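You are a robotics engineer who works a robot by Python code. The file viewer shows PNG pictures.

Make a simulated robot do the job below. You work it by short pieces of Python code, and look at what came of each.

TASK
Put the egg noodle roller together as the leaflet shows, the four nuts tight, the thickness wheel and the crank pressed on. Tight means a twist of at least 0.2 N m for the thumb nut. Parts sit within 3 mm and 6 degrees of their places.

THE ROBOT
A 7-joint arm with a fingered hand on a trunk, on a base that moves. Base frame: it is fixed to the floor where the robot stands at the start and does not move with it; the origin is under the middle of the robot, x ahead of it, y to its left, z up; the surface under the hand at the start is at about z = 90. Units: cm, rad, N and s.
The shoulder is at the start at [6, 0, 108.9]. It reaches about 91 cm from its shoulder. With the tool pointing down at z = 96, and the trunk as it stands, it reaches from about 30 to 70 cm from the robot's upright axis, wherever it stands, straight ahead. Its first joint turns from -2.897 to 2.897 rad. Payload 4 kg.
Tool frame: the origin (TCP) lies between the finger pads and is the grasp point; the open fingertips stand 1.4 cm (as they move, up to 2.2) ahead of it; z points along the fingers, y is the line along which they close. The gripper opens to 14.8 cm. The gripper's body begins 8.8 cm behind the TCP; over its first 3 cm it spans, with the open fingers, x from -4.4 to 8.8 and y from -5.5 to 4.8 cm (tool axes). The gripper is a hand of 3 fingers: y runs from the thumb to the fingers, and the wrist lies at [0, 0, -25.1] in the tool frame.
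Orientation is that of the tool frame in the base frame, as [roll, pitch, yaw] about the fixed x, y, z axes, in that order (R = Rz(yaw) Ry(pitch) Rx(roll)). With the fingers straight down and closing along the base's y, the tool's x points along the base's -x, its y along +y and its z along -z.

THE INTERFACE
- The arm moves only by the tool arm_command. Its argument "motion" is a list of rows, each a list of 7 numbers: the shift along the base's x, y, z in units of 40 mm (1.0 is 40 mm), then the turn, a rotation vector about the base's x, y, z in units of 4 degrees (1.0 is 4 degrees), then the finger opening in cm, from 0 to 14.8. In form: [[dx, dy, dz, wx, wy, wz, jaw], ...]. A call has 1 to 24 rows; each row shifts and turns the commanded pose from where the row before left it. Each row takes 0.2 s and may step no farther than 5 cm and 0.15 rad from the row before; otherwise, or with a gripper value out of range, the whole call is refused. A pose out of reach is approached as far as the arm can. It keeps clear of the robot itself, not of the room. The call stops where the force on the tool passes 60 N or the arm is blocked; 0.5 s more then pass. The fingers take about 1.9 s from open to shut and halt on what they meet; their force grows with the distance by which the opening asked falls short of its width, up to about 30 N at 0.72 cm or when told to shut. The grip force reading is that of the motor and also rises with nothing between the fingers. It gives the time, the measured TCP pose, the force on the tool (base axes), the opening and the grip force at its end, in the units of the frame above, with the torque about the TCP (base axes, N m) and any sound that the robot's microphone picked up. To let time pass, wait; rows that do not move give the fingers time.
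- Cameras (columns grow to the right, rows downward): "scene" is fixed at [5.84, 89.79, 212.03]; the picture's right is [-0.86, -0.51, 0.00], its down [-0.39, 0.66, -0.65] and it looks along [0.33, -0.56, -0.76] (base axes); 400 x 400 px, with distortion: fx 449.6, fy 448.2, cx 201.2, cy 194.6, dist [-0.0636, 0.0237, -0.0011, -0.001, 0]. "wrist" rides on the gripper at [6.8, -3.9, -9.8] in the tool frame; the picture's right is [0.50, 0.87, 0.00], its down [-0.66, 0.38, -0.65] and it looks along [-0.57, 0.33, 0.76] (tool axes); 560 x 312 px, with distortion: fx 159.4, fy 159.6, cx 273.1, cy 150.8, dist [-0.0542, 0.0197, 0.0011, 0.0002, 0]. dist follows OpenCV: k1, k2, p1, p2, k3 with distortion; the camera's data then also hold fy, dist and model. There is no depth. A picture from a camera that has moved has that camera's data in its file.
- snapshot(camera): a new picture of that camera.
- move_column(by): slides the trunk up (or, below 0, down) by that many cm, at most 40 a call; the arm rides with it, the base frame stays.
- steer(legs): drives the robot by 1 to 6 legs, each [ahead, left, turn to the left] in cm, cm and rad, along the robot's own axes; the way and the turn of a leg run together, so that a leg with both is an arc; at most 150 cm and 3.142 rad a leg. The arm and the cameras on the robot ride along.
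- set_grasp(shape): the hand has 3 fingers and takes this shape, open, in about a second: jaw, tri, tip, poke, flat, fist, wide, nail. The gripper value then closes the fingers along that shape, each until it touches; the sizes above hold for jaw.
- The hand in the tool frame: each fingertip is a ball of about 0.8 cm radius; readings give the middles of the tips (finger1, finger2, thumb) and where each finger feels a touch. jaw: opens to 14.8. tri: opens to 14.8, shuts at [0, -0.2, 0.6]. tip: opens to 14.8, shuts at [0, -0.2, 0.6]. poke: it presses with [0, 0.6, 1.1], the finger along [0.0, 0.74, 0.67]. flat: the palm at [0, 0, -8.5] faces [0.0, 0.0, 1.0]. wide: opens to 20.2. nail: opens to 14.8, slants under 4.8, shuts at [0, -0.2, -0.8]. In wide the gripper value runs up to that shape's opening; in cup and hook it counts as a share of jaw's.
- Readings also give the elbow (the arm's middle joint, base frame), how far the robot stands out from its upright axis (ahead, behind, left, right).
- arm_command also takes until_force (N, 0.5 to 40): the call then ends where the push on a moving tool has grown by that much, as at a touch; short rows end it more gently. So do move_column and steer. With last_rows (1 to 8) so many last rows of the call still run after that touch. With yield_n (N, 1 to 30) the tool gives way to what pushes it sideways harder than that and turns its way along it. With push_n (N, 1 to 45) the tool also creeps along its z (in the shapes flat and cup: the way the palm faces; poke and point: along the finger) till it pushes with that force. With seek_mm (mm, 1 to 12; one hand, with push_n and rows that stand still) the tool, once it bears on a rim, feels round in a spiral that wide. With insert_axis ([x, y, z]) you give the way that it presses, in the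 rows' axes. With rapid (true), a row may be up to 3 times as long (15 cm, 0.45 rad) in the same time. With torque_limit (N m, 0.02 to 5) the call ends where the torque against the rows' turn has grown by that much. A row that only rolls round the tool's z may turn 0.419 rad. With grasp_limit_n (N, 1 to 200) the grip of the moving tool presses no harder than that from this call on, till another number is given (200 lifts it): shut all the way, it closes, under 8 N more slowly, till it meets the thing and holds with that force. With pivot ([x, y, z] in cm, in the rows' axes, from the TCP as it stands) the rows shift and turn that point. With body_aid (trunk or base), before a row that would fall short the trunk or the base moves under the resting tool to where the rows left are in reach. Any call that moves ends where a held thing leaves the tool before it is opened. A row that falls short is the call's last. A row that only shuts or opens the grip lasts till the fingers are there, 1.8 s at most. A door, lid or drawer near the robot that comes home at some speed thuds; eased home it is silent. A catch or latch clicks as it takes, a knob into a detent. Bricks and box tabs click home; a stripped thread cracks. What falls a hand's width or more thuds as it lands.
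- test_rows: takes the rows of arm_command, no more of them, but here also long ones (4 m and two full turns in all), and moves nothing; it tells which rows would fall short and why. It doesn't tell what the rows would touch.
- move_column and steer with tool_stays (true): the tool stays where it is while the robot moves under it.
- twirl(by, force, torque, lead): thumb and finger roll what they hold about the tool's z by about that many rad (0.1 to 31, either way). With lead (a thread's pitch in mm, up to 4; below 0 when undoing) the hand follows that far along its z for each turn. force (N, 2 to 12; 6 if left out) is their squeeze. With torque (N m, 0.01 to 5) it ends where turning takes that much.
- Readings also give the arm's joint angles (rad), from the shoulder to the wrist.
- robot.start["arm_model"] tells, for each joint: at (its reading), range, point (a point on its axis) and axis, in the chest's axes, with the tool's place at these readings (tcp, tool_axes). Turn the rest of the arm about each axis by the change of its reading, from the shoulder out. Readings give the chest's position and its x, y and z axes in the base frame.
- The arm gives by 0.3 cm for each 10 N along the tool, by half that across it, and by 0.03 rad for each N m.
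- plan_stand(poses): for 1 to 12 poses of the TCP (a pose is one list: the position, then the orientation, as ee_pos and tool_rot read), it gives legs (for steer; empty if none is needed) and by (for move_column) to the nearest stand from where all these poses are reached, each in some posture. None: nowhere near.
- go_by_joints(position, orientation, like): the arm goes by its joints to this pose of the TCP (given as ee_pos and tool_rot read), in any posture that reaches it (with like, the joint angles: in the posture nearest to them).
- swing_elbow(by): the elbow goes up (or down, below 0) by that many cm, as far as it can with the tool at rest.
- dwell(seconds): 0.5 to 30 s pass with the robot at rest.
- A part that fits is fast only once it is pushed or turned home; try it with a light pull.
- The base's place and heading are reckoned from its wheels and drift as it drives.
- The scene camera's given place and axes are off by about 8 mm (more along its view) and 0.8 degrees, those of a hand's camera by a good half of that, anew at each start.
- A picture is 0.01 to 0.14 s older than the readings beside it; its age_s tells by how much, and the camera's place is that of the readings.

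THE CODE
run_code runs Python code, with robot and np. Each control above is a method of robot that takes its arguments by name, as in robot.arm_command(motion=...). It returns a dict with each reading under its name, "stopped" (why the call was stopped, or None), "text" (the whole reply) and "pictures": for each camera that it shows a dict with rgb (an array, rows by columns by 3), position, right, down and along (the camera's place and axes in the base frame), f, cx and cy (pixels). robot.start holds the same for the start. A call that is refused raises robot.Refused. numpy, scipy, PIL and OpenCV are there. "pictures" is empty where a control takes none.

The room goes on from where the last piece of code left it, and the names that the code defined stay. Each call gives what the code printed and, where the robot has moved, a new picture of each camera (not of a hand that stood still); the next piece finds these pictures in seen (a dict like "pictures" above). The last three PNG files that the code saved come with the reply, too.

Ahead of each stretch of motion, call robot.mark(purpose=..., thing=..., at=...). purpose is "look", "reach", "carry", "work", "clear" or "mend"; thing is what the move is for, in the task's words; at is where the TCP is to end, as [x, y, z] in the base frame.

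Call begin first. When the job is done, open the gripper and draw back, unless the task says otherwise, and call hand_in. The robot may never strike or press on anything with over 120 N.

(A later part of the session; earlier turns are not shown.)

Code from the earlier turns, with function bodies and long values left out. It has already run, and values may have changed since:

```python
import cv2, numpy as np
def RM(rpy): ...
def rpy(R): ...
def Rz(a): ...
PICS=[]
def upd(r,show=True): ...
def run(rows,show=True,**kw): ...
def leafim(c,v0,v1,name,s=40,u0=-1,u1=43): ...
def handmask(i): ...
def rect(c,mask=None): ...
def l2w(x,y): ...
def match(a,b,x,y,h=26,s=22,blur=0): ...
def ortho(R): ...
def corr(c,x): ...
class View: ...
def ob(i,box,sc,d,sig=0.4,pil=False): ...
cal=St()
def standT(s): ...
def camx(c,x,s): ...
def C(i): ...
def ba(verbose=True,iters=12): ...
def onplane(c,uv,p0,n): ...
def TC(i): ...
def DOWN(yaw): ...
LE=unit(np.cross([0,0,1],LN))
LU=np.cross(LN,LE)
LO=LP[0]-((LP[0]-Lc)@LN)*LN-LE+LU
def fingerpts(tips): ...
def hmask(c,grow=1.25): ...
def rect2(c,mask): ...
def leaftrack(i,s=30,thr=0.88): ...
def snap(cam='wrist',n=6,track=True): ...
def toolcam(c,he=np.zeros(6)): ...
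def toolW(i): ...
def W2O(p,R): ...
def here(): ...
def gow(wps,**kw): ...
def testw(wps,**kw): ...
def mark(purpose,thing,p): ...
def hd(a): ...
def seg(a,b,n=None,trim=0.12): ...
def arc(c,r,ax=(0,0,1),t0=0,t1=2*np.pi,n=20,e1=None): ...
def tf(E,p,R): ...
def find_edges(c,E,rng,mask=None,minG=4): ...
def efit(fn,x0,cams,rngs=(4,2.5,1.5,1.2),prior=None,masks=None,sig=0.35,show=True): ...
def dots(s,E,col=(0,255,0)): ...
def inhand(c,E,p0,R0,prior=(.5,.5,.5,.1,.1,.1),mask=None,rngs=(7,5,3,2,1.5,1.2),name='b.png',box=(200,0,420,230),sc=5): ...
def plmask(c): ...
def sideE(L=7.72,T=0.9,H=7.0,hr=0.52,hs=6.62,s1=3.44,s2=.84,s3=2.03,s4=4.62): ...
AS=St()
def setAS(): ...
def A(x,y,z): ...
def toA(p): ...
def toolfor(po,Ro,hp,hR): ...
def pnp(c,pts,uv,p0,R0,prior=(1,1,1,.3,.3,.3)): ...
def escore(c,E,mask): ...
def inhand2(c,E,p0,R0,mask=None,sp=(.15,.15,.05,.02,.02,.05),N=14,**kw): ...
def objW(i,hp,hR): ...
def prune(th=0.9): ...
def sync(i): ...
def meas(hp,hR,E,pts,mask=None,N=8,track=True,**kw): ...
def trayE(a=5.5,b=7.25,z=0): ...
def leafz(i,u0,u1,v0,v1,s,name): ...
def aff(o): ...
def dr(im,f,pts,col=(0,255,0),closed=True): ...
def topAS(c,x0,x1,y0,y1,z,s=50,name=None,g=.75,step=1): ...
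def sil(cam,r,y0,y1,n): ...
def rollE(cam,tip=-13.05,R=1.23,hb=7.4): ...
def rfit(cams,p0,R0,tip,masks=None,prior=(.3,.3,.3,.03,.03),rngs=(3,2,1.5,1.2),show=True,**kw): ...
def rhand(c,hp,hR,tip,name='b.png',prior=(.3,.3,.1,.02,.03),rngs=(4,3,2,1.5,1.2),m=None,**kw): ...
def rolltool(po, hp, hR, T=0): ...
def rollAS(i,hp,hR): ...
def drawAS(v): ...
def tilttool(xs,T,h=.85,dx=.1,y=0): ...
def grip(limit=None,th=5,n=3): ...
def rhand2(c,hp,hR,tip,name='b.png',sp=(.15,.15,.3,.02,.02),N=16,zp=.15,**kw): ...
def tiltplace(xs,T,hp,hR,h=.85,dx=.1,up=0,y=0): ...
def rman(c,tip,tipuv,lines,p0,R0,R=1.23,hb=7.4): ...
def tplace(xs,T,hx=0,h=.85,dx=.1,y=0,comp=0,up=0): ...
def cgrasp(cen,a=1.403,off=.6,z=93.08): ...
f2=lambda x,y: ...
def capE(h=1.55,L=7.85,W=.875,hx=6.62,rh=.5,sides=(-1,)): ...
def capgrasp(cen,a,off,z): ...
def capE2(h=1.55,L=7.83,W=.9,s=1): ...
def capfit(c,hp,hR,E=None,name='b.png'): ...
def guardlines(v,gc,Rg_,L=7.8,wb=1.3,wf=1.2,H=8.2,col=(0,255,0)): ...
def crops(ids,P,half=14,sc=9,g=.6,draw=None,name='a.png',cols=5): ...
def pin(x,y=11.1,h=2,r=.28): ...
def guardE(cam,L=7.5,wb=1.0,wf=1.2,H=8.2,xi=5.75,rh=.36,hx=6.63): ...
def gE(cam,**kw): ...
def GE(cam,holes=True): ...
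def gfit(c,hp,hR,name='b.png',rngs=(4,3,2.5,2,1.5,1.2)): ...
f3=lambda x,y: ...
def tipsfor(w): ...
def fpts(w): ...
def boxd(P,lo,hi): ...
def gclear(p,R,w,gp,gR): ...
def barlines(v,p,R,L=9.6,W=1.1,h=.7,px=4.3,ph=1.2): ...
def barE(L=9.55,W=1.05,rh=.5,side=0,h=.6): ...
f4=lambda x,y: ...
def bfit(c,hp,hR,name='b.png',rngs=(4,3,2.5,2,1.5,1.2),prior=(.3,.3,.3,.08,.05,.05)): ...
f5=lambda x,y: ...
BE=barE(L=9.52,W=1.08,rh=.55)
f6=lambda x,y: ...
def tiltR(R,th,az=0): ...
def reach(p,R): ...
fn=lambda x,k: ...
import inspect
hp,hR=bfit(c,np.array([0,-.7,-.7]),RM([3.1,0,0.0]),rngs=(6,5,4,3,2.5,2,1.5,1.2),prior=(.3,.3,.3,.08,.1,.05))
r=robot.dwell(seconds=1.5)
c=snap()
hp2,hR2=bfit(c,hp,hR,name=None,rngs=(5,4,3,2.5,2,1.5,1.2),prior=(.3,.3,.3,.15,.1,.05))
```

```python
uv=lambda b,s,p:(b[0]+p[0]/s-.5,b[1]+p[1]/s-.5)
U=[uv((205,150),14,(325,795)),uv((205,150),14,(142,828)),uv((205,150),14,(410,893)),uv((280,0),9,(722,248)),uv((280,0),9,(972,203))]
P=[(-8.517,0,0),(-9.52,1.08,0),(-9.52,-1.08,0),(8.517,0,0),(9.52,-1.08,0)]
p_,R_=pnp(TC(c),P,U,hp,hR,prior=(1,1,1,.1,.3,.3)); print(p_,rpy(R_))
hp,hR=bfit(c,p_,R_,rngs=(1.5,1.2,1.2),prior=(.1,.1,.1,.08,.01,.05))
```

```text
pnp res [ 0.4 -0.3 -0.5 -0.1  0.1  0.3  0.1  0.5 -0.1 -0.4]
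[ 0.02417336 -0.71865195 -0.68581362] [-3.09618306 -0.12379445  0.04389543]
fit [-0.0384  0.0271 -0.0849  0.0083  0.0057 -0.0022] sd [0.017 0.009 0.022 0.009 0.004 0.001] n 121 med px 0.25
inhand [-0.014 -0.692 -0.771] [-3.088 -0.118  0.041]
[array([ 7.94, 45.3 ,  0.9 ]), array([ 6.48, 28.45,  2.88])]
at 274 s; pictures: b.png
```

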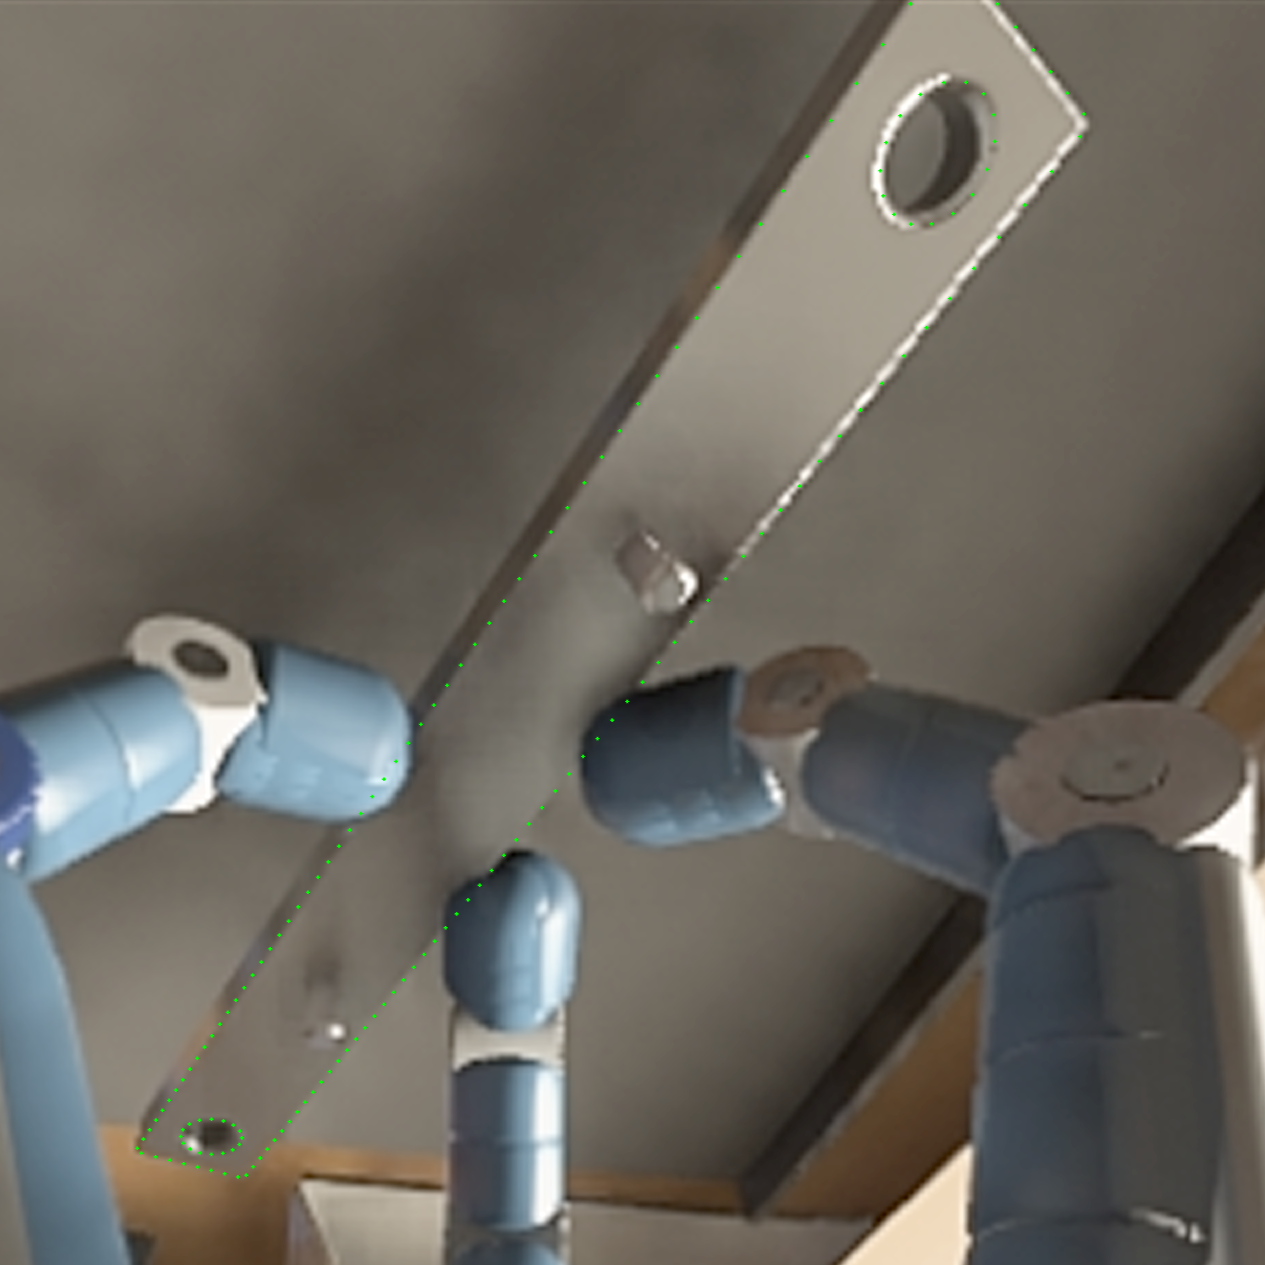

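```python
sync(c['id'])
Rbar=Rz(AS.a+np.pi/2)
pT,RT=toolfor(A(AS.hx,0,10.6+.65+1.0),Rbar,hp,hR); print(pT,rpy(RT))
p0,R0=here()
wps=[(p0+[-1,-1,6],R0),(np.array([66,26,107]),RT),(pT+[0,0,3],RT),(pT,RT)]
print(testw(wps,v=2.5))
```

```text
[ 56.99387492   2.29506696 103.20398034] [ 3.08239708 -0.11592829  1.12444776]
Traceback (most recent call last):
  File "code166", line 6, in <module>
    print(testw(wps,v=2.5))
          ~~~~~^^^^^^^^^^^
  File "code23", line 24, in testw
    def testw(wps,**kw): return test([W2O(w[0],w[1] if len(w)>1 else None)+tuple(w[2:]) for w in wps],**kw)
                                ~~~~^^^^^^^^^^^^^^^^^^^^^^^^^^^^^^^^^^^^^^^^^^^^^^^^^^^^^^^^^^^^^^^^^^^^^^^
  File "code4", line 55, in test
    rows=mkrows(wps,v=30,w=0.6,ease=False,**kw); print(robot.test_rows(motion=rows)['text'])
TypeError: mkrows() got multiple values for keyword argument 'v'
at 274 s; pictures: none, as the robot has not moved
```

```python
testw(wps)
mark('carry','tie bar',pT)
r=gow(wps,v=2.5,rnd=3); print(r['fingertips'])
c=snap(); hp,hR=bfit(c,hp,hR,rngs=(2.5,2,1.5,1.2,1.2),prior=(.2,.2,.2,.08,.02,.05))
```

```text
every row is in reach
fingertips at the last pose, as now bent (base frame): [[59.1, 3.2, 104.4], [57.7, 0.7, 104.1], [55.3, 3.3, 103.9]]
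t 278.4 pos [57.69, 2.29, 103.29] rot [3.08, -0.114, 1.121] F [0.2, 0.0, -0.7] T [0.02, -0.04, -0.02] w 2.55 g 4.8 stop None
   | touch: [[1.55, 0.33, -0.08], [-1.27, 0.32, -0.55], [-0.08, -1.92, -0.7]]
   | joints allow a turn about the tool's z of: [3.84, -2.618]
[[1.69, 1.01, -0.94], [-1.35, 0.92, -0.88], [0.03, -2.39, -0.79]]
pic 121 wrist
fit [-0.0221  0.0281  0.0236  0.0185 -0.0034  0.0041] sd [0.016 0.009 0.022 0.008 0.003 0.001] n 120 med px 0.17
inhand [-0.036 -0.663 -0.747] [-3.069 -0.123  0.042]
[array([ 6.75,  8.53, 11.5 ]), array([ 6.74, -8.5 , 11.58])]
at 278 s; pictures: scene, wrist, b.png
```

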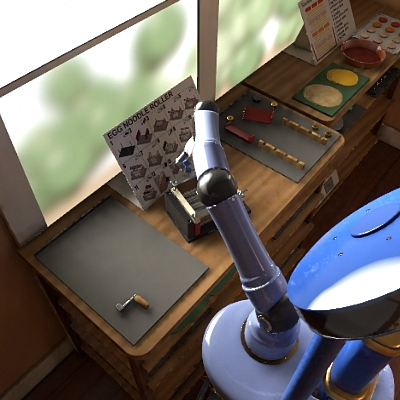

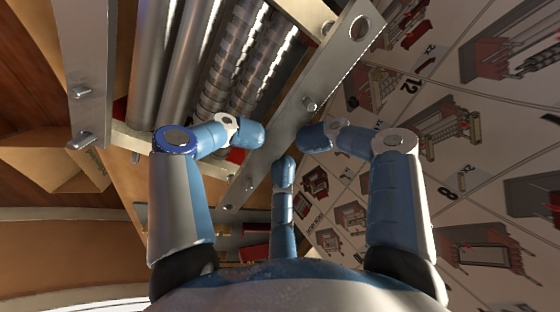

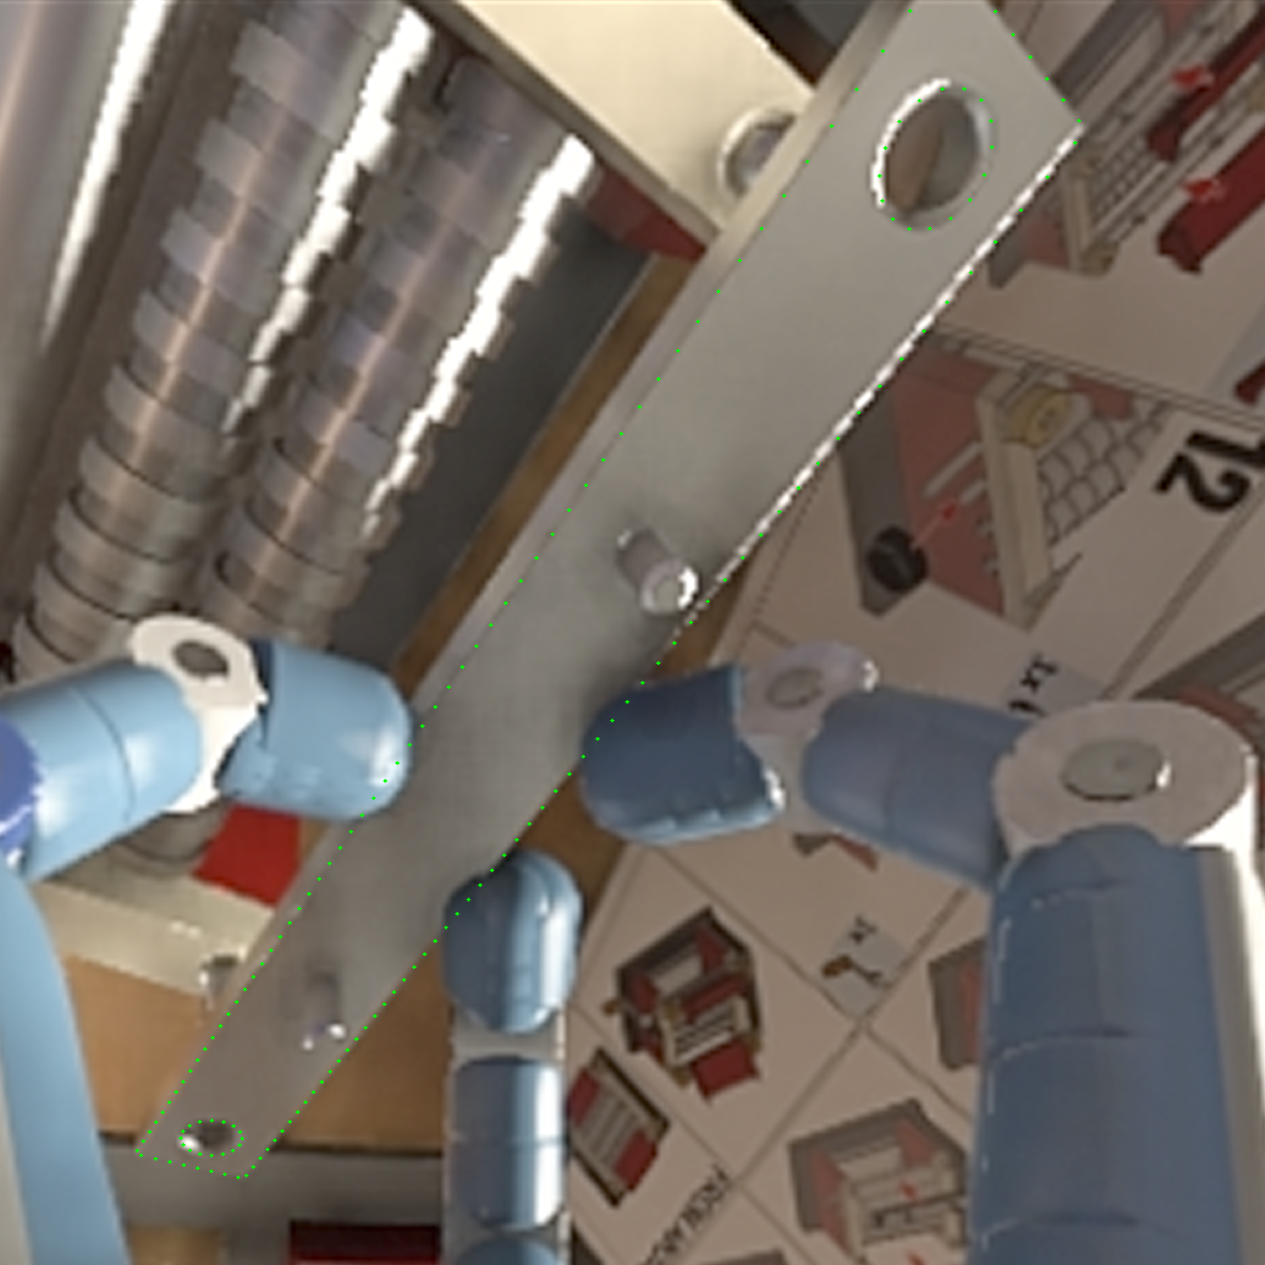

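```python
i=c['id']; leaftrack(i); ba(False,iters=6); setAS()
print(cal.dp.get(i))
po,Ro=objW(i,hp,hR); print([toA(po+Ro@np.array(q)).round(2) for q in[(8.517,0,-.6),(-8.517,0,-.6)]])
def dr(v):
    for s in(-1,1):
        for t in(-1,1):
            v.circ(A(t*AS.hx,s*AS.hy,10.6),.33,col=(0,255,255)); v.circ(A(t*AS.hx,s*AS.hy,8.2 if t>0 else 9.0),.55,col=(0,255,0))
        v.circ(A(-AS.hx,s*3.9,9.95),.25,col=(255,0,255))
    return v
dr(View(C(i),(50,70,270,230),5.5)).save('a.png')
dr(View(C(i),(290,0,400,70),9)).save('b.png')
```

```text
leaf 121 20 [0.2  0.22]
he [-0.5398  0.1159 -0.1816 -0.0043 -0.0061 -0.0067] sd [0.0161 0.0307 0.0317 0.0004 0.0005 0.0005]
sc [ 0.1121  0.3667  0.0441 -0.001   0.015  -0.0001] chi 357.5 1846 prior 139.2 tips [ 2.2  1.1 -2.6  0.3 -1.5 -1.4 -0.7 -0.4 -1.3  1.4 -1.  -1.7]
{1: array([-0.3348, -0.0602,  0.0017]), 2: array([-0.3435, -0.1349,  0.0043]), 3: array([-0.4149, -0.0526,  0.0042])}
AS [50.453  5.667 91.679] -0.4936 hx 6.626 hy 8.518 top 102.22
[ 0.01806178  0.0524132  -0.0302978  -0.00070873  0.00057997  0.00056583]
[array([ 6.8 ,  8.5 , 11.56]), array([ 6.8 , -8.53, 11.64])]
at 278 s; pictures: a.png, b.png
```

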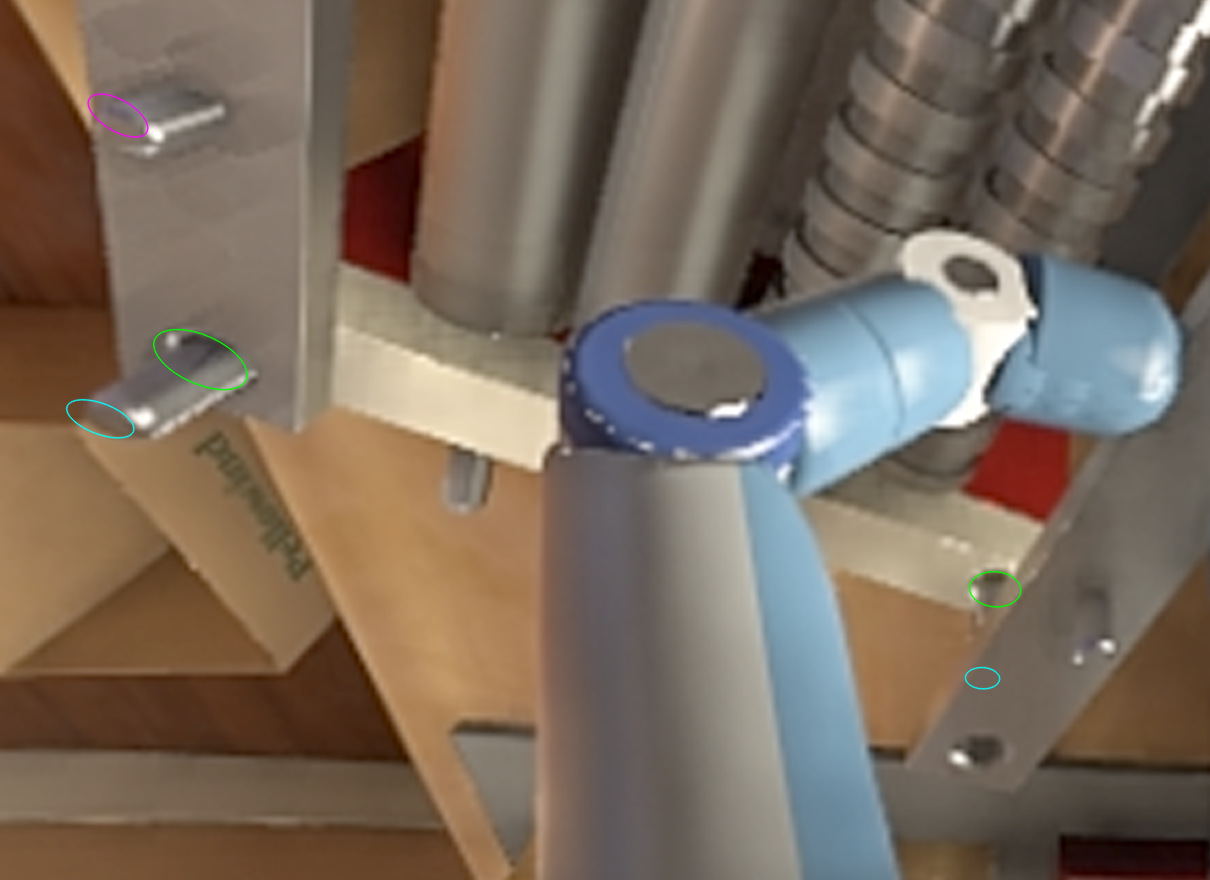

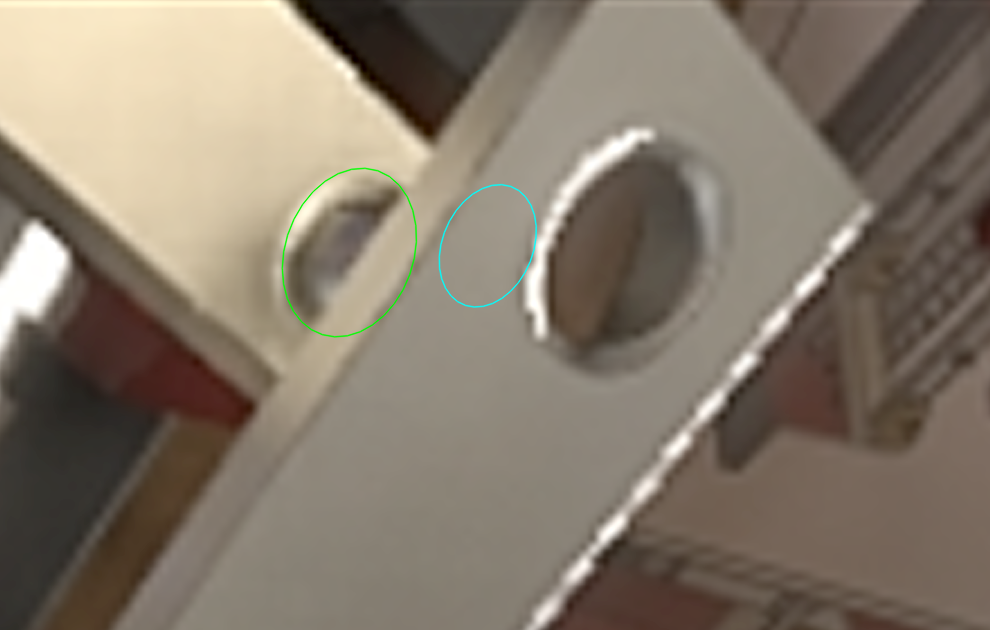

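```python
sync(i)
pT,RT=toolfor(A(AS.hx,0,10.6+.65+.45),Rbar,hp,hR)
pE,_=toolfor(A(AS.hx,0,10.6+.65-.75),Rbar,hp,hR)
mark('carry','tie bar',pE)
r=gow([(pT,RT)],v=.4,ease=False,hold=1)
r=gow([(pE,RT)],v=.25,ease=False,until_force=3.5); print(r['fingertips'])
c=snap(); cal.dp[c['id']]=cal.dp[i]; hp,hR=bfit(c,hp,hR,rngs=(2.5,2,1.5,1.2,1.2),prior=(.2,.2,.2,.08,.03,.05))
```

```text
t 279.3 pos [57.43, 2.46, 102.73] rot [3.071, -0.118, 1.124] F [-0.8, 0.2, -0.9] T [0.0, 0.01, 0.03] w 2.55 g 4.7 stop None
   | touch: [[1.5, 0.34, -0.17], [-1.31, 0.3, -0.61], [-0.06, -1.86, -0.66]]
   | joints allow a turn about the tool's z of: [3.84, -2.618]
t 280.6 pos [57.43, 2.32, 101.56] rot [3.055, -0.119, 1.126] F [-0.1, -0.6, -0.9] T [0.0, 0.01, -0.01] w 2.55 g 4.9 stop None
   | touch: [[1.44, 0.44, -0.21], [-1.35, 0.35, -0.67], [-0.07, -1.94, -0.57]]
   | joints allow a turn about the tool's z of: [3.84, -2.618]
[[1.69, 1.01, -0.94], [-1.35, 0.92, -0.88], [0.03, -2.39, -0.79]]
pic 122 wrist
fit [-0.0117 -0.01   -0.0237  0.0111  0.0045  0.0023] sd [0.016 0.009 0.023 0.009 0.004 0.001] n 117 med px 0.16
inhand [-0.048 -0.673 -0.771] [-3.058 -0.119  0.043]
[array([6.68, 8.46, 9.96]), array([ 6.63, -8.57,  9.86])]
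at 281 s; pictures: scene, wrist, b.png
```

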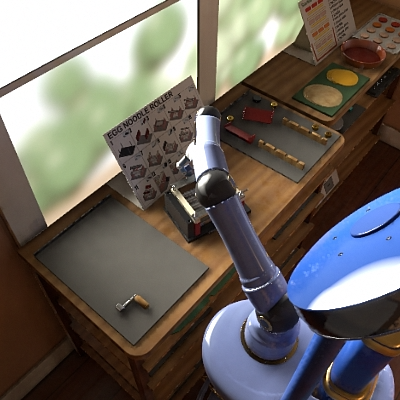

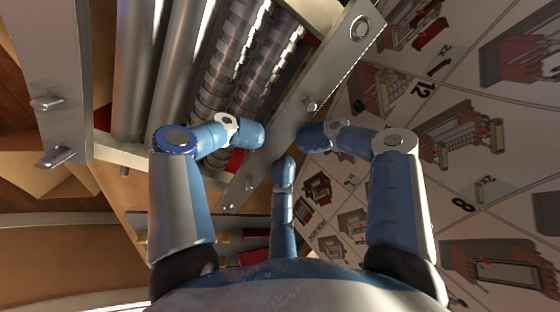

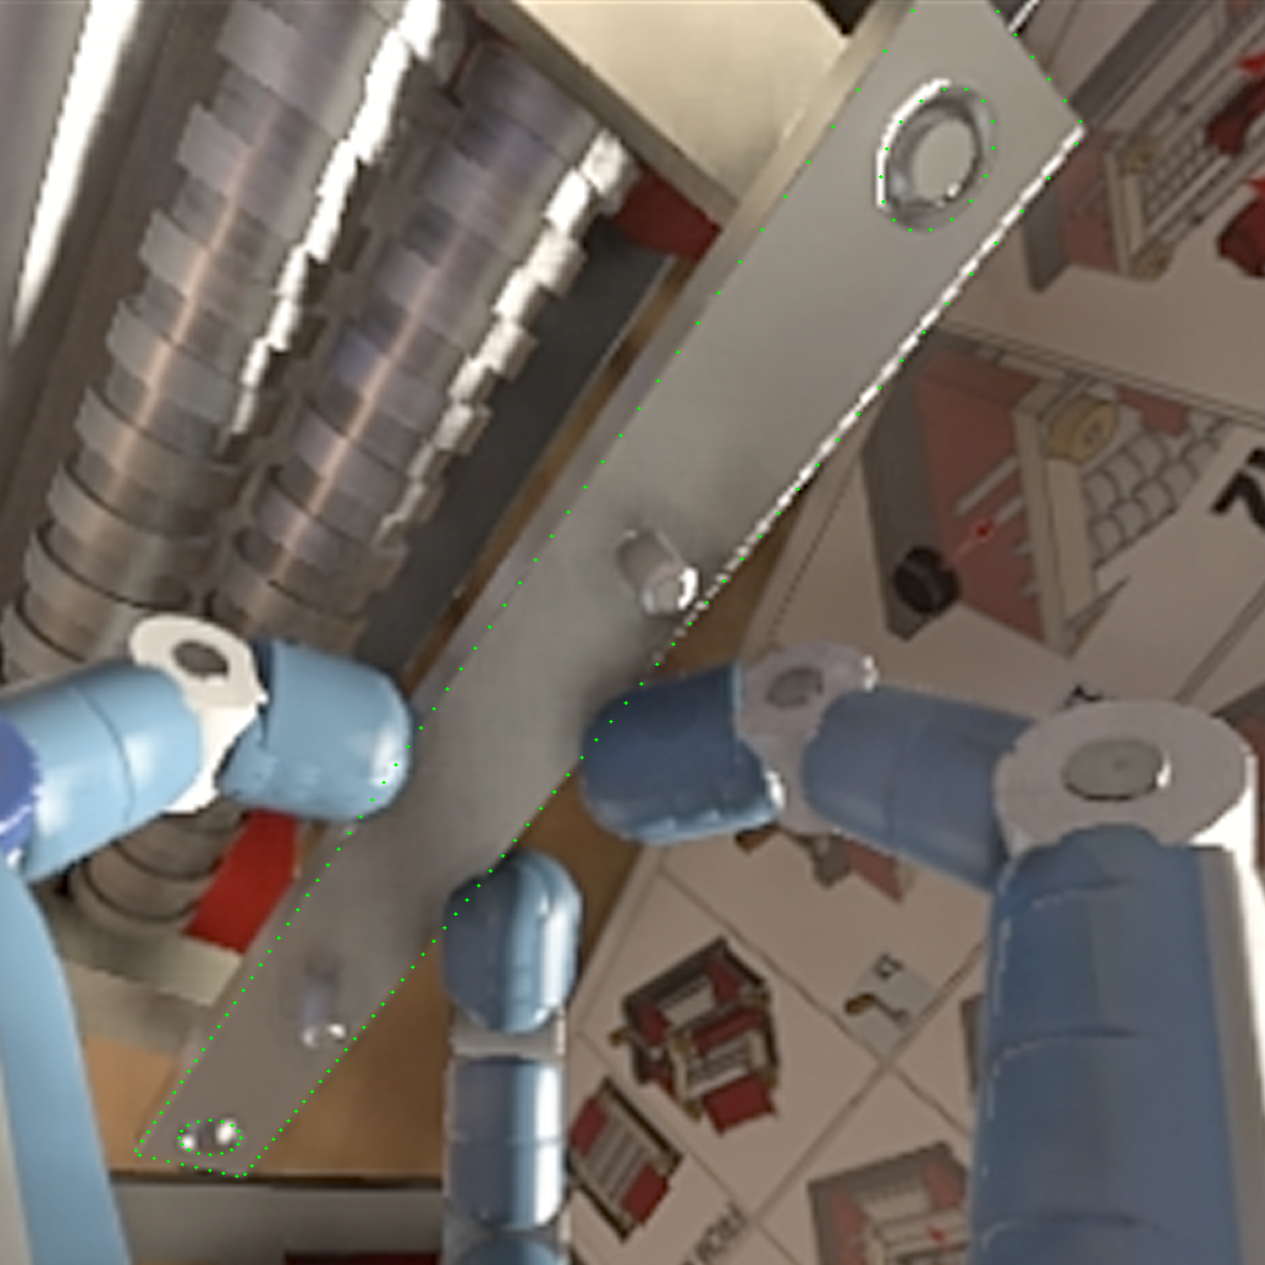

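```python
sync(c['id'])
p0,R0=here()
pE=p0+[0,0,-1.65]
mark('carry','tie bar',pE)
r=gow([(pE,R0)],v=.35,ease=False,until_force=3.5); print(r['fingertips'])
c=snap(); cal.dp[c['id']]=cal.dp[i]; hp,hR=bfit(c,hp,hR,rngs=(2.5,2,1.5,1.2,1.2),prior=(.2,.2,.2,.08,.03,.05))
```

```text
t 282.0 pos [57.5, 2.26, 99.98] rot [3.055, -0.119, 1.128] F [0.6, 0.1, 1.4] T [0.05, 0.01, -0.02] w 2.59 g 4.9 stop None
   | touch: [[1.5, 0.39, -0.31], [-1.27, 0.31, -0.39], [-0.08, -1.9, -0.68]]
   | joints allow a turn about the tool's z of: [3.84, -2.618]
[[1.69, 1.01, -0.94], [-1.35, 0.92, -0.88], [-0.07, -2.45, -0.95]]
pic 123 wrist
fit [ 0.0228 -0.0113  0.0052 -0.0426 -0.0066 -0.0029] sd [0.016 0.009 0.022 0.009 0.004 0.001] n 119 med px 0.18
inhand [-0.025 -0.685 -0.766] [-3.101 -0.123  0.046]
[array([6.77, 8.36, 8.54]), array([ 6.72, -8.67,  8.53])]
at 282 s; pictures: scene, wrist, b.png
```

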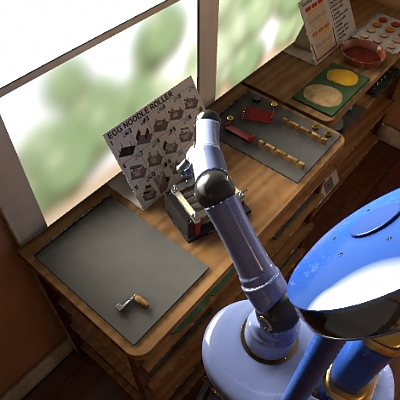

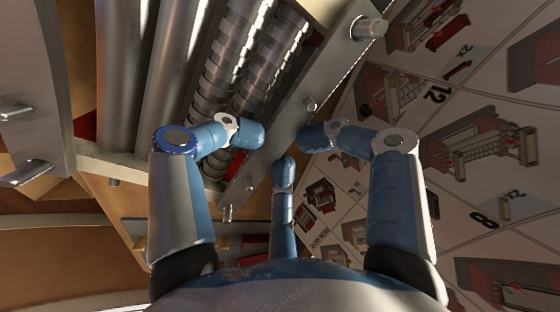

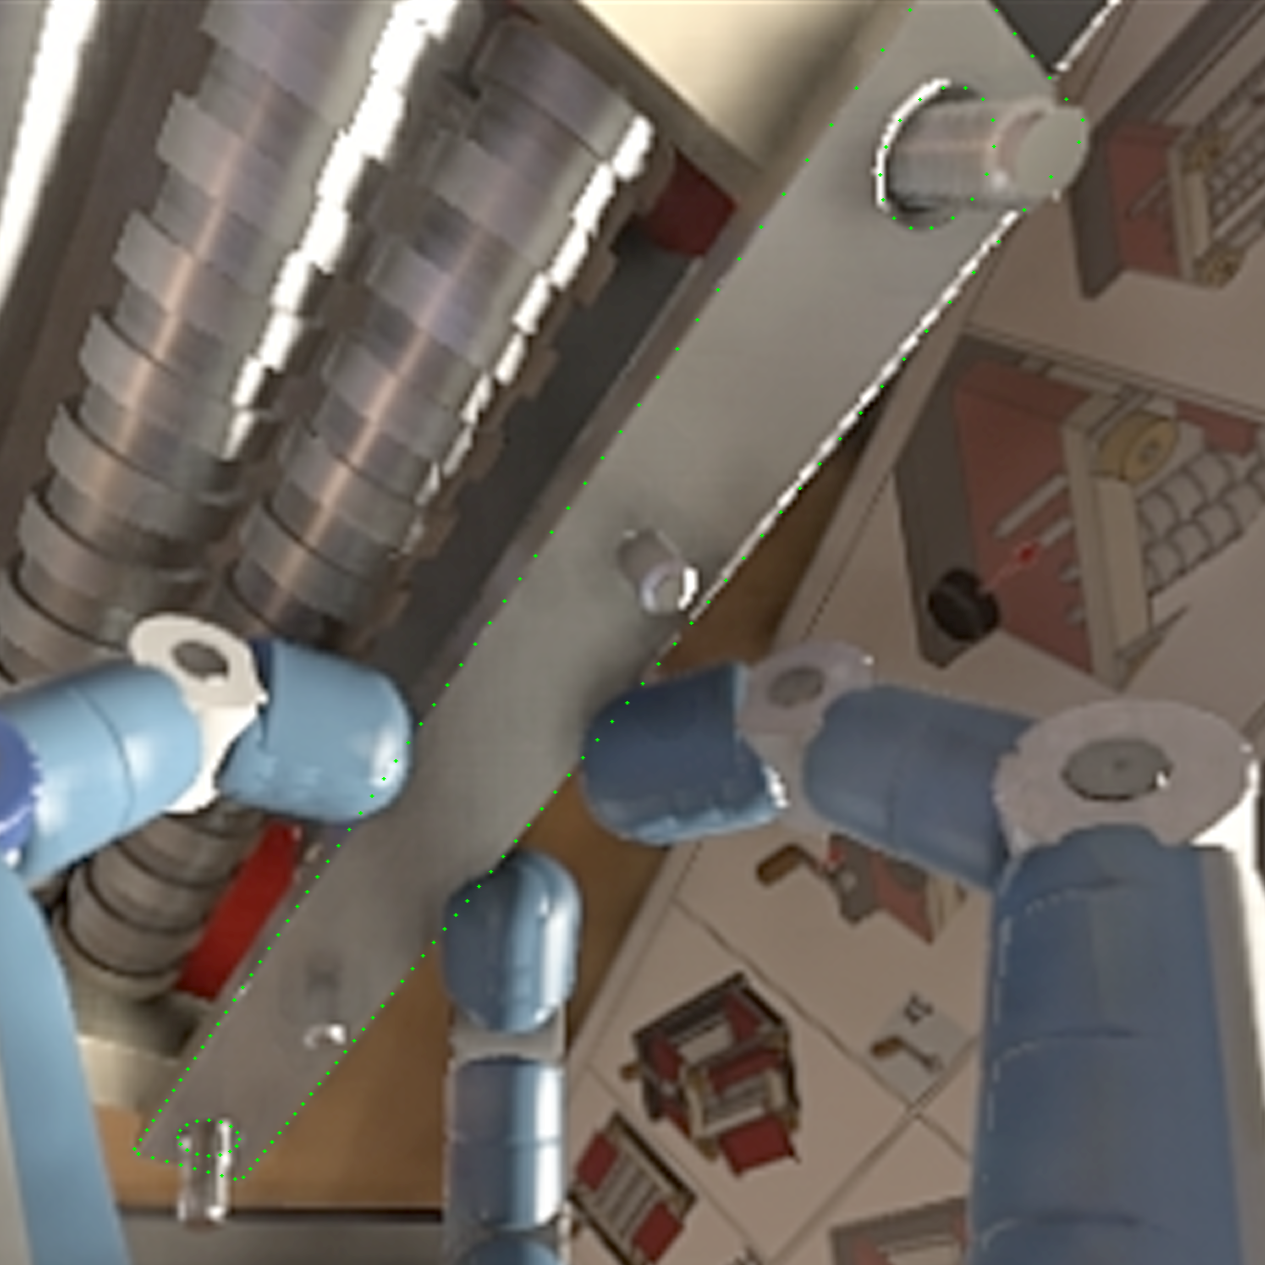

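```python
sync(c['id']); p0,R0=here()
mark('clear','tie bar',p0+[-3,0,9])
r=run([[0]*6+[4.4]]*2); print(r['fingertips'])
r=gow([(p0+[0,0,3],R0),(p0+[-3,0,9],DOWN(0.9))],v=2.5,rnd=1.5)
print(r['text'])
c=snap()
```

```text
t 283.3 pos [57.51, 2.2, 99.98] rot [3.055, -0.119, 1.126] F [-0.6, -1.0, -0.7] T [-0.02, 0.02, 0.0] w 4.61 g 0.0 stop None
   | mean force: [0.22, 0.31, 0.9]
   | joints allow a turn about the tool's z of: [3.84, -2.618]
[[2.55, 1.49, -0.76], [-2.48, 1.45, -0.82], [0.02, -3.03, -0.81]]
t 285.0 pos [54.35, 2.33, 109.08] rot [-3.139, -0.006, 0.897] F [-0.3, -0.6, -1.1] T [-0.01, 0.0, -0.01] w 4.61 g 0.1 stop None
   | joints allow a turn about the tool's z of: [3.665, -2.967]
clock: 285.0
ee_pos: [54.35, 2.33, 109.08]
tool_rot: [-3.139, -0.006, 0.897]
force: [-0.3, -0.6, -1.1]
ft_torque: [-0.01, 0.0, -0.01]
gripper_width: 4.61
gripper_force: 0.1
shape: nail
fingertips: [[2.55, 1.49, -0.76], [-2.66, 1.53, -0.82], [0.02, -3.03, -0.81]]
joint angles: [0.211, 0.719, -0.946, 1.159, 0.569, 1.522, -0.368]
elbow: [36.46, 28.94, 132.87]
joints allow a turn about the tool's z of: [3.665, -2.967]
trunk travel left (down, up): [-52.3, 6.7]
robot x, y, heading: [7.7, 37.05, 0.004]
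stands out: [54.3, 31.8, 32.0, 42.9]
chest position: [7.67, 36.88, 108.95]
chest axes: [[1.0, 0.0072, -0.0001], [-0.0072, 1.0, 0.0001], [0.0001, -0.0001, 1.0]]
pic 124 wrist
at 285 s; pictures: scene, wrist
```

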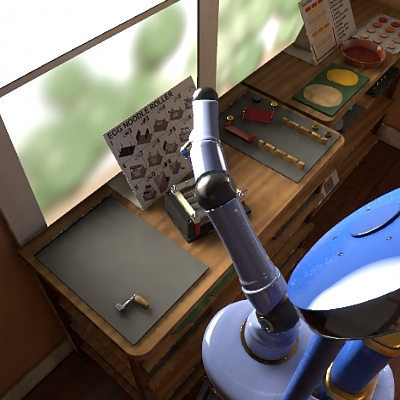

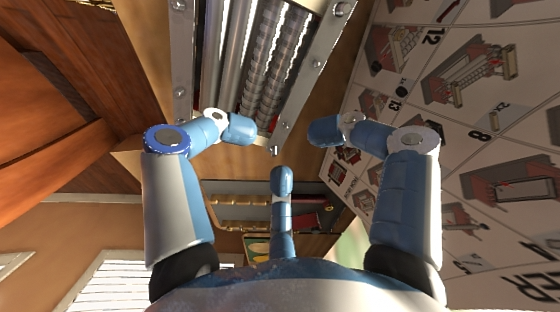

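```python
i=c['id']; leaftrack(i); ba(False,iters=5); setAS()
v=View(C(i),(150,0,380,190),5.5); dr(v); 
for s in(-1,1): v.circ(A(AS.hx,s*3.9,9.95),.25,col=(255,0,255))
v.save('a.png')
print(LO,LE,LU)
im=leafz(6,0,44,0,32,25,'b.png')
```

```text
leaf 124 12 [0.14 0.16]
he [-0.5401  0.1159 -0.1813 -0.0043 -0.0061 -0.0067] sd [0.0158 0.0305 0.0317 0.0004 0.0005 0.0005]
sc [ 0.1151  0.3668  0.0343 -0.001   0.015  -0.0002] chi 362.4 1870 prior 141.8 tips [ 2.2  1.1 -2.6  0.3 -1.5 -1.4 -0.7 -0.4 -1.3  1.4 -0.9 -1.7]
{1: array([-0.3356, -0.0589,  0.0017]), 2: array([-0.345 , -0.1376,  0.0044]), 3: array([-0.4153, -0.0493,  0.0043])}
AS [50.452  5.667 91.678] -0.4936 hx 6.626 hy 8.518 top 102.22
[ 84.48232835  15.27308549 116.65841053] [-0.17661499 -0.98428001  0.        ] [ 0.48993481 -0.0879118   0.86731505]
at 285 s; pictures: a.png, b.png
```

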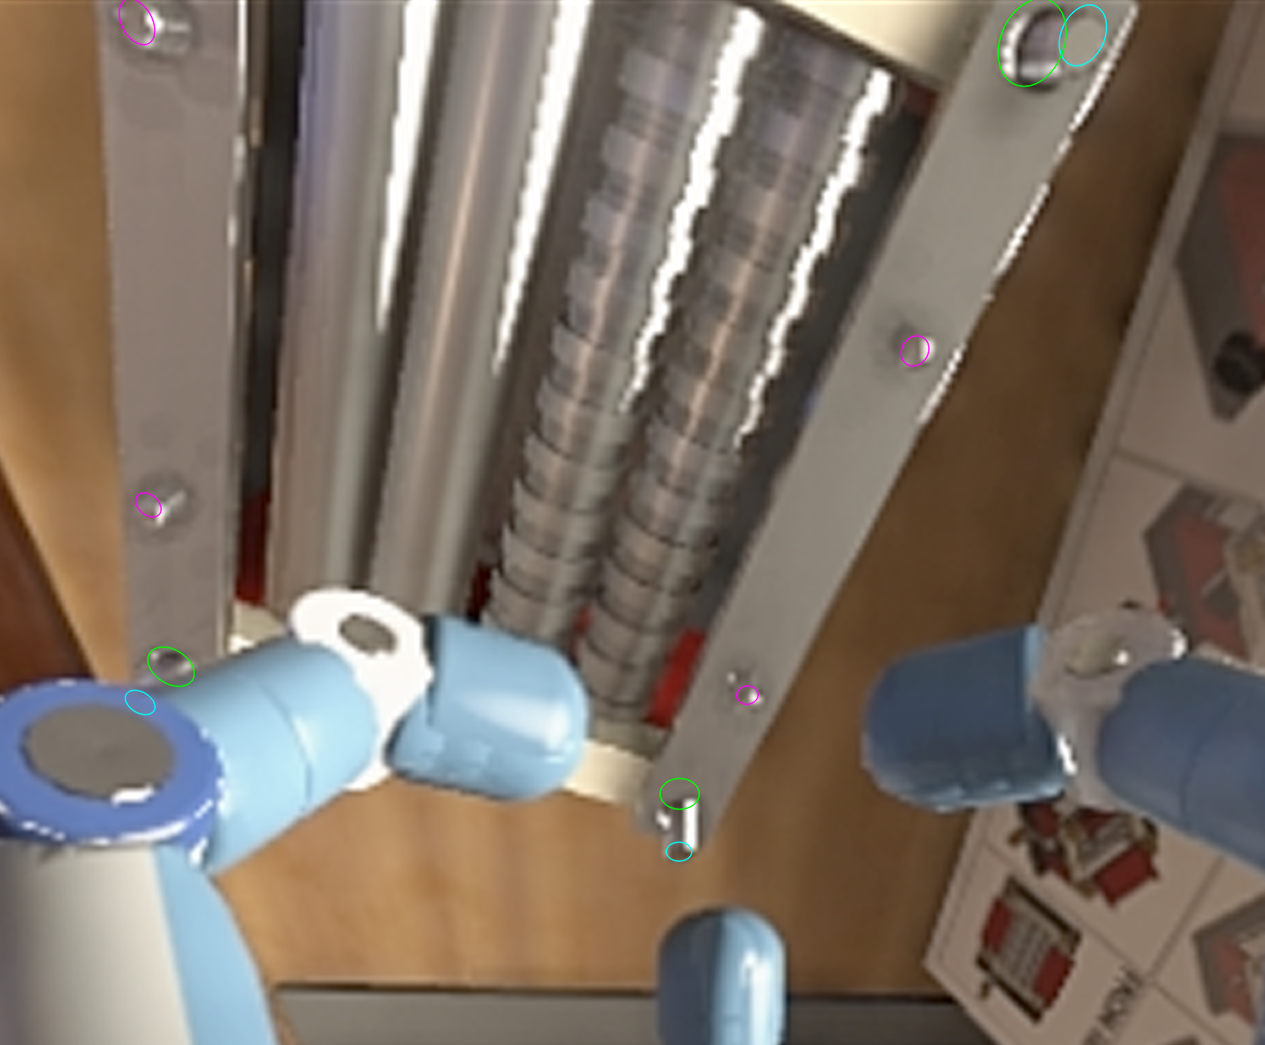

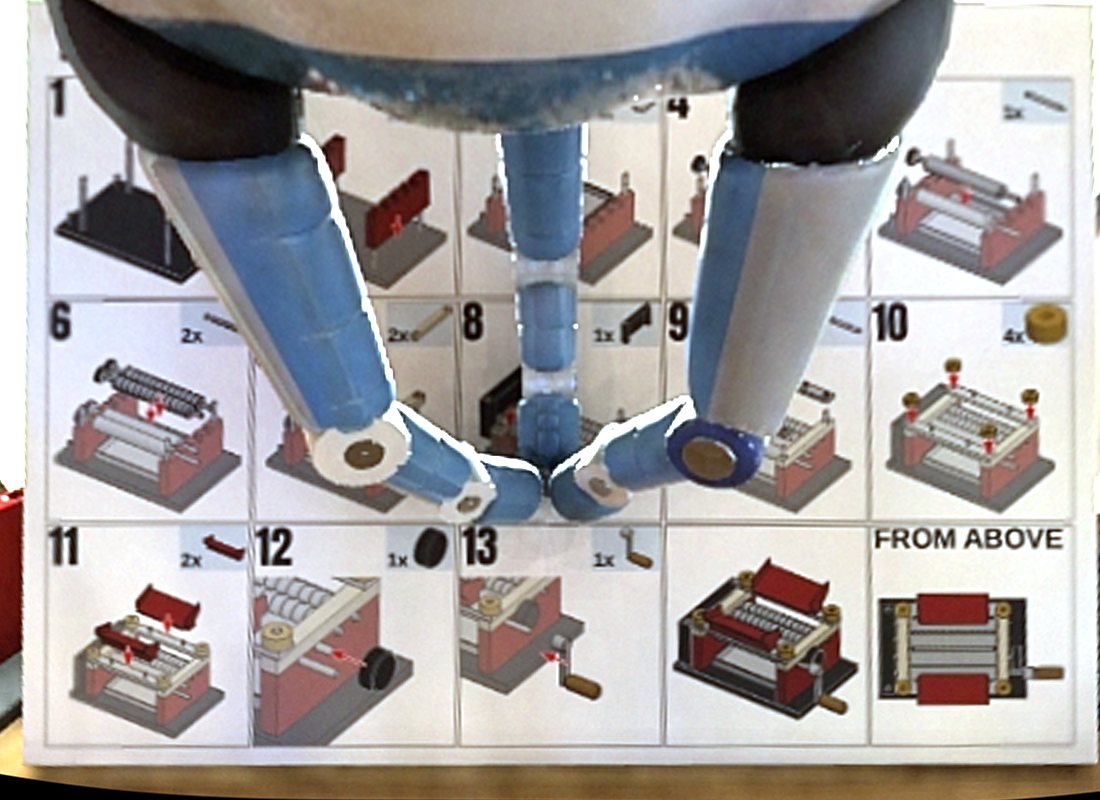

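```python
print([ (k,cal.X[k].round(2)) for k in cal.X if k[0]!='L'])
ids=[k for k in range(len(PICS)) if PICS[k]['cam']=='wrist'] if isinstance(PICS,list) else [k for k in PICS if PICS[k]['cam']=='wrist']
P=np.array([30.5,-52.5,91.3])
L=[(np.linalg.norm(C(k)['position']-P),k) for k in ids]
L=[k for d,k in sorted(L)][:30]
crops(L,P,half=45,sc=3,g=.7,cols=5)
```

```text
[('cBR', array([51.91, -9.19, 91.67])), ('BR_b', array([52.24, -4.98, 91.68])), ('BR_t', array([ 52.25,  -4.97, 102.23])), ('BL_b', array([60.32, 10.03, 91.68])), ('BL_t', array([ 60.32,  10.03, 102.22])), ('cBL', array([63.68, 12.52, 91.67])), ('FL_b', array([48.63, 16.33, 91.71])), ('FL_t', array([ 48.65,  16.31, 102.21])), ('sAf', array([66.63, 24.34, 97.39])), ('cap1b', array([60.54, 53.36, 92.4 ])), ('mLbl', array([88.41, 49.69, 91.58])), ('cFR', array([37.23, -1.36, 91.67])), ('FR_b', array([40.58,  1.3 , 91.68])), ('FR_t', array([ 40.58,   1.3 , 102.22])), ('cFL', array([48.86, 20.48, 91.67])), ('mLfr', array([38.66, 25.07, 90.29])), ('cap2r', array([41.58, 32.51, 92.3 ])), ('mRfl', array([ 28.32, -22.15,  90.67])), ('nut1', array([ 65.59, -40.35,  91.94])), ('nut2', array([ 53.83, -57.94,  91.88])), ('wheel', array([ 61.48, -57.47,  92.48])), ('nut3', array([ 33.43, -53.5 ,  91.9 ])), ('sBr', array([74.87, 36.93, 97.39])), ('t1r', array([77.53, 30.46, 91.57])), ('t1l', array([85.92, 45.4 , 91.54])), ('t2b', array([59.76, 23.02, 91.55])), ('pFL_b', array([49.75, 18.68, 91.67])), ('gb', array([57.34, 29.82, 98.9 ])), ('sA_tl', array([65.29, 23.79, 97.28])), ('sA_tr', array([65.64, 25.5 , 97.29])), ('R1g', array([ 41.86, -29.41,  93.39])), ('R1t', array([ 38.04, -52.64,  93.39])), ('C2g', array([ 46.82, -30.24,  93.39])), ('C2t', array([ 43.56, -50.12,  93.39])), ('R2t', array([ 28.54, -48.89,  93.39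])), ('R2g', array([ 32.07, -27.7 ,  93.39])), ('C1g', array([ 37.01, -28.63,  93.39])), ('lfBR', array([ 61.81, -24.9 ,  90.18])), ('nut4', array([ 27.37, -51.45,  92.32])), ('cap2l', array([44.  , 45.44, 92.34])), ('gn', array([44.23, 31.96, 98.77])), ('t2n', array([43.41, 27.89, 91.73]))]
at 285 s; pictures: a.png
```

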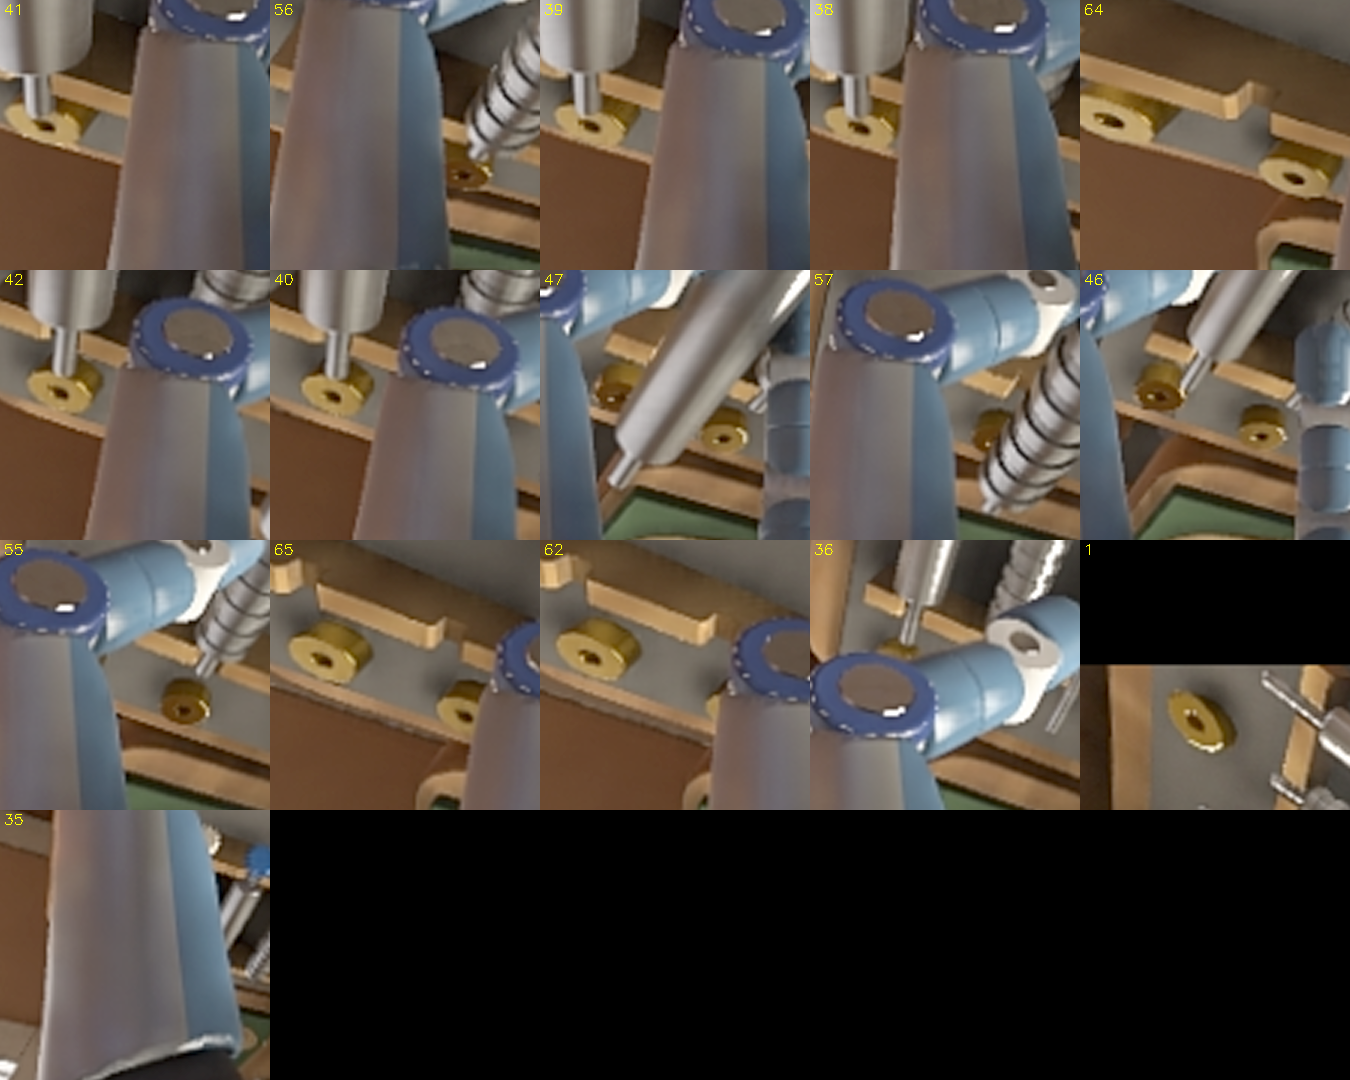

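```python
mark('reach','thumb nut',[45.5,-47,109])
r=robot.steer(legs=[[-8.8,-49.0,0]]); upd(r); print(r['robot x, y, heading'] if 'robot x, y, heading' in r else r['text'])
cal.cur=4; cal.stand[4]=cal.stand[3]*0
c=snap()
```

```text
t 288.6 pos [45.8, -45.86, 109.07] rot [-3.139, -0.006, 0.895] F [0.7, -0.6, 0.2] T [0.0, -0.02, 0.02] w 4.61 g 0.0 stop None
[-1.03, -11.11, 0.004]
pic 125 wrist
at 289 s; pictures: scene, wrist
```

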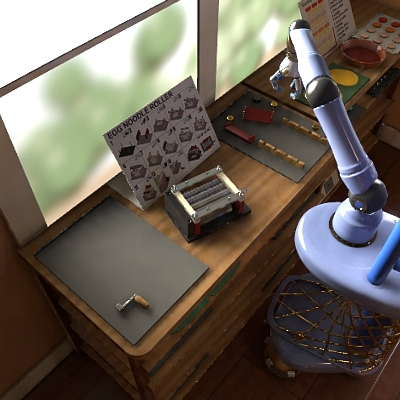

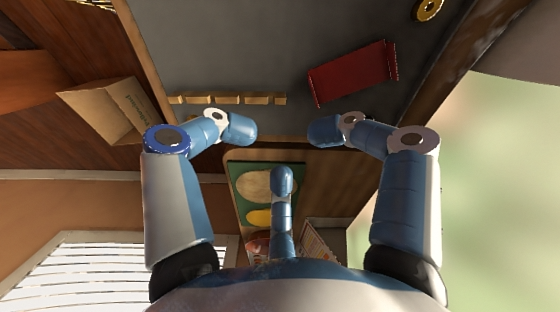

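```python
pN=np.array([33.43,-53.5,98.5]); print(reach(pN-[0,0,8],DOWN(.87)))
mark('reach','thumb nut',[33.43,-53.5,90.8])
r=gow([(pN+[2,1,5],DOWN(.87)),(pN,DOWN(.87))],v=3.5,rnd=3)
c=snap()
v=View(C(c['id']),(130,40,400,220),4.5,g=.7)
for n in('nut3','nut4'): v.circ(cal.X[n],1.25)
v.save('a.png')
```

```text
every row is in reach
t 290.7 pos [33.46, -53.36, 98.56] rot [3.14, 0.002, 0.869] F [-0.6, -0.2, -0.3] T [0.01, -0.02, -0.03] w 4.61 g 0.2 stop None
   | joints allow a turn about the tool's z of: [4.014, -2.618]
pic 126 wrist
at 291 s; pictures: scene, wrist, a.png
```

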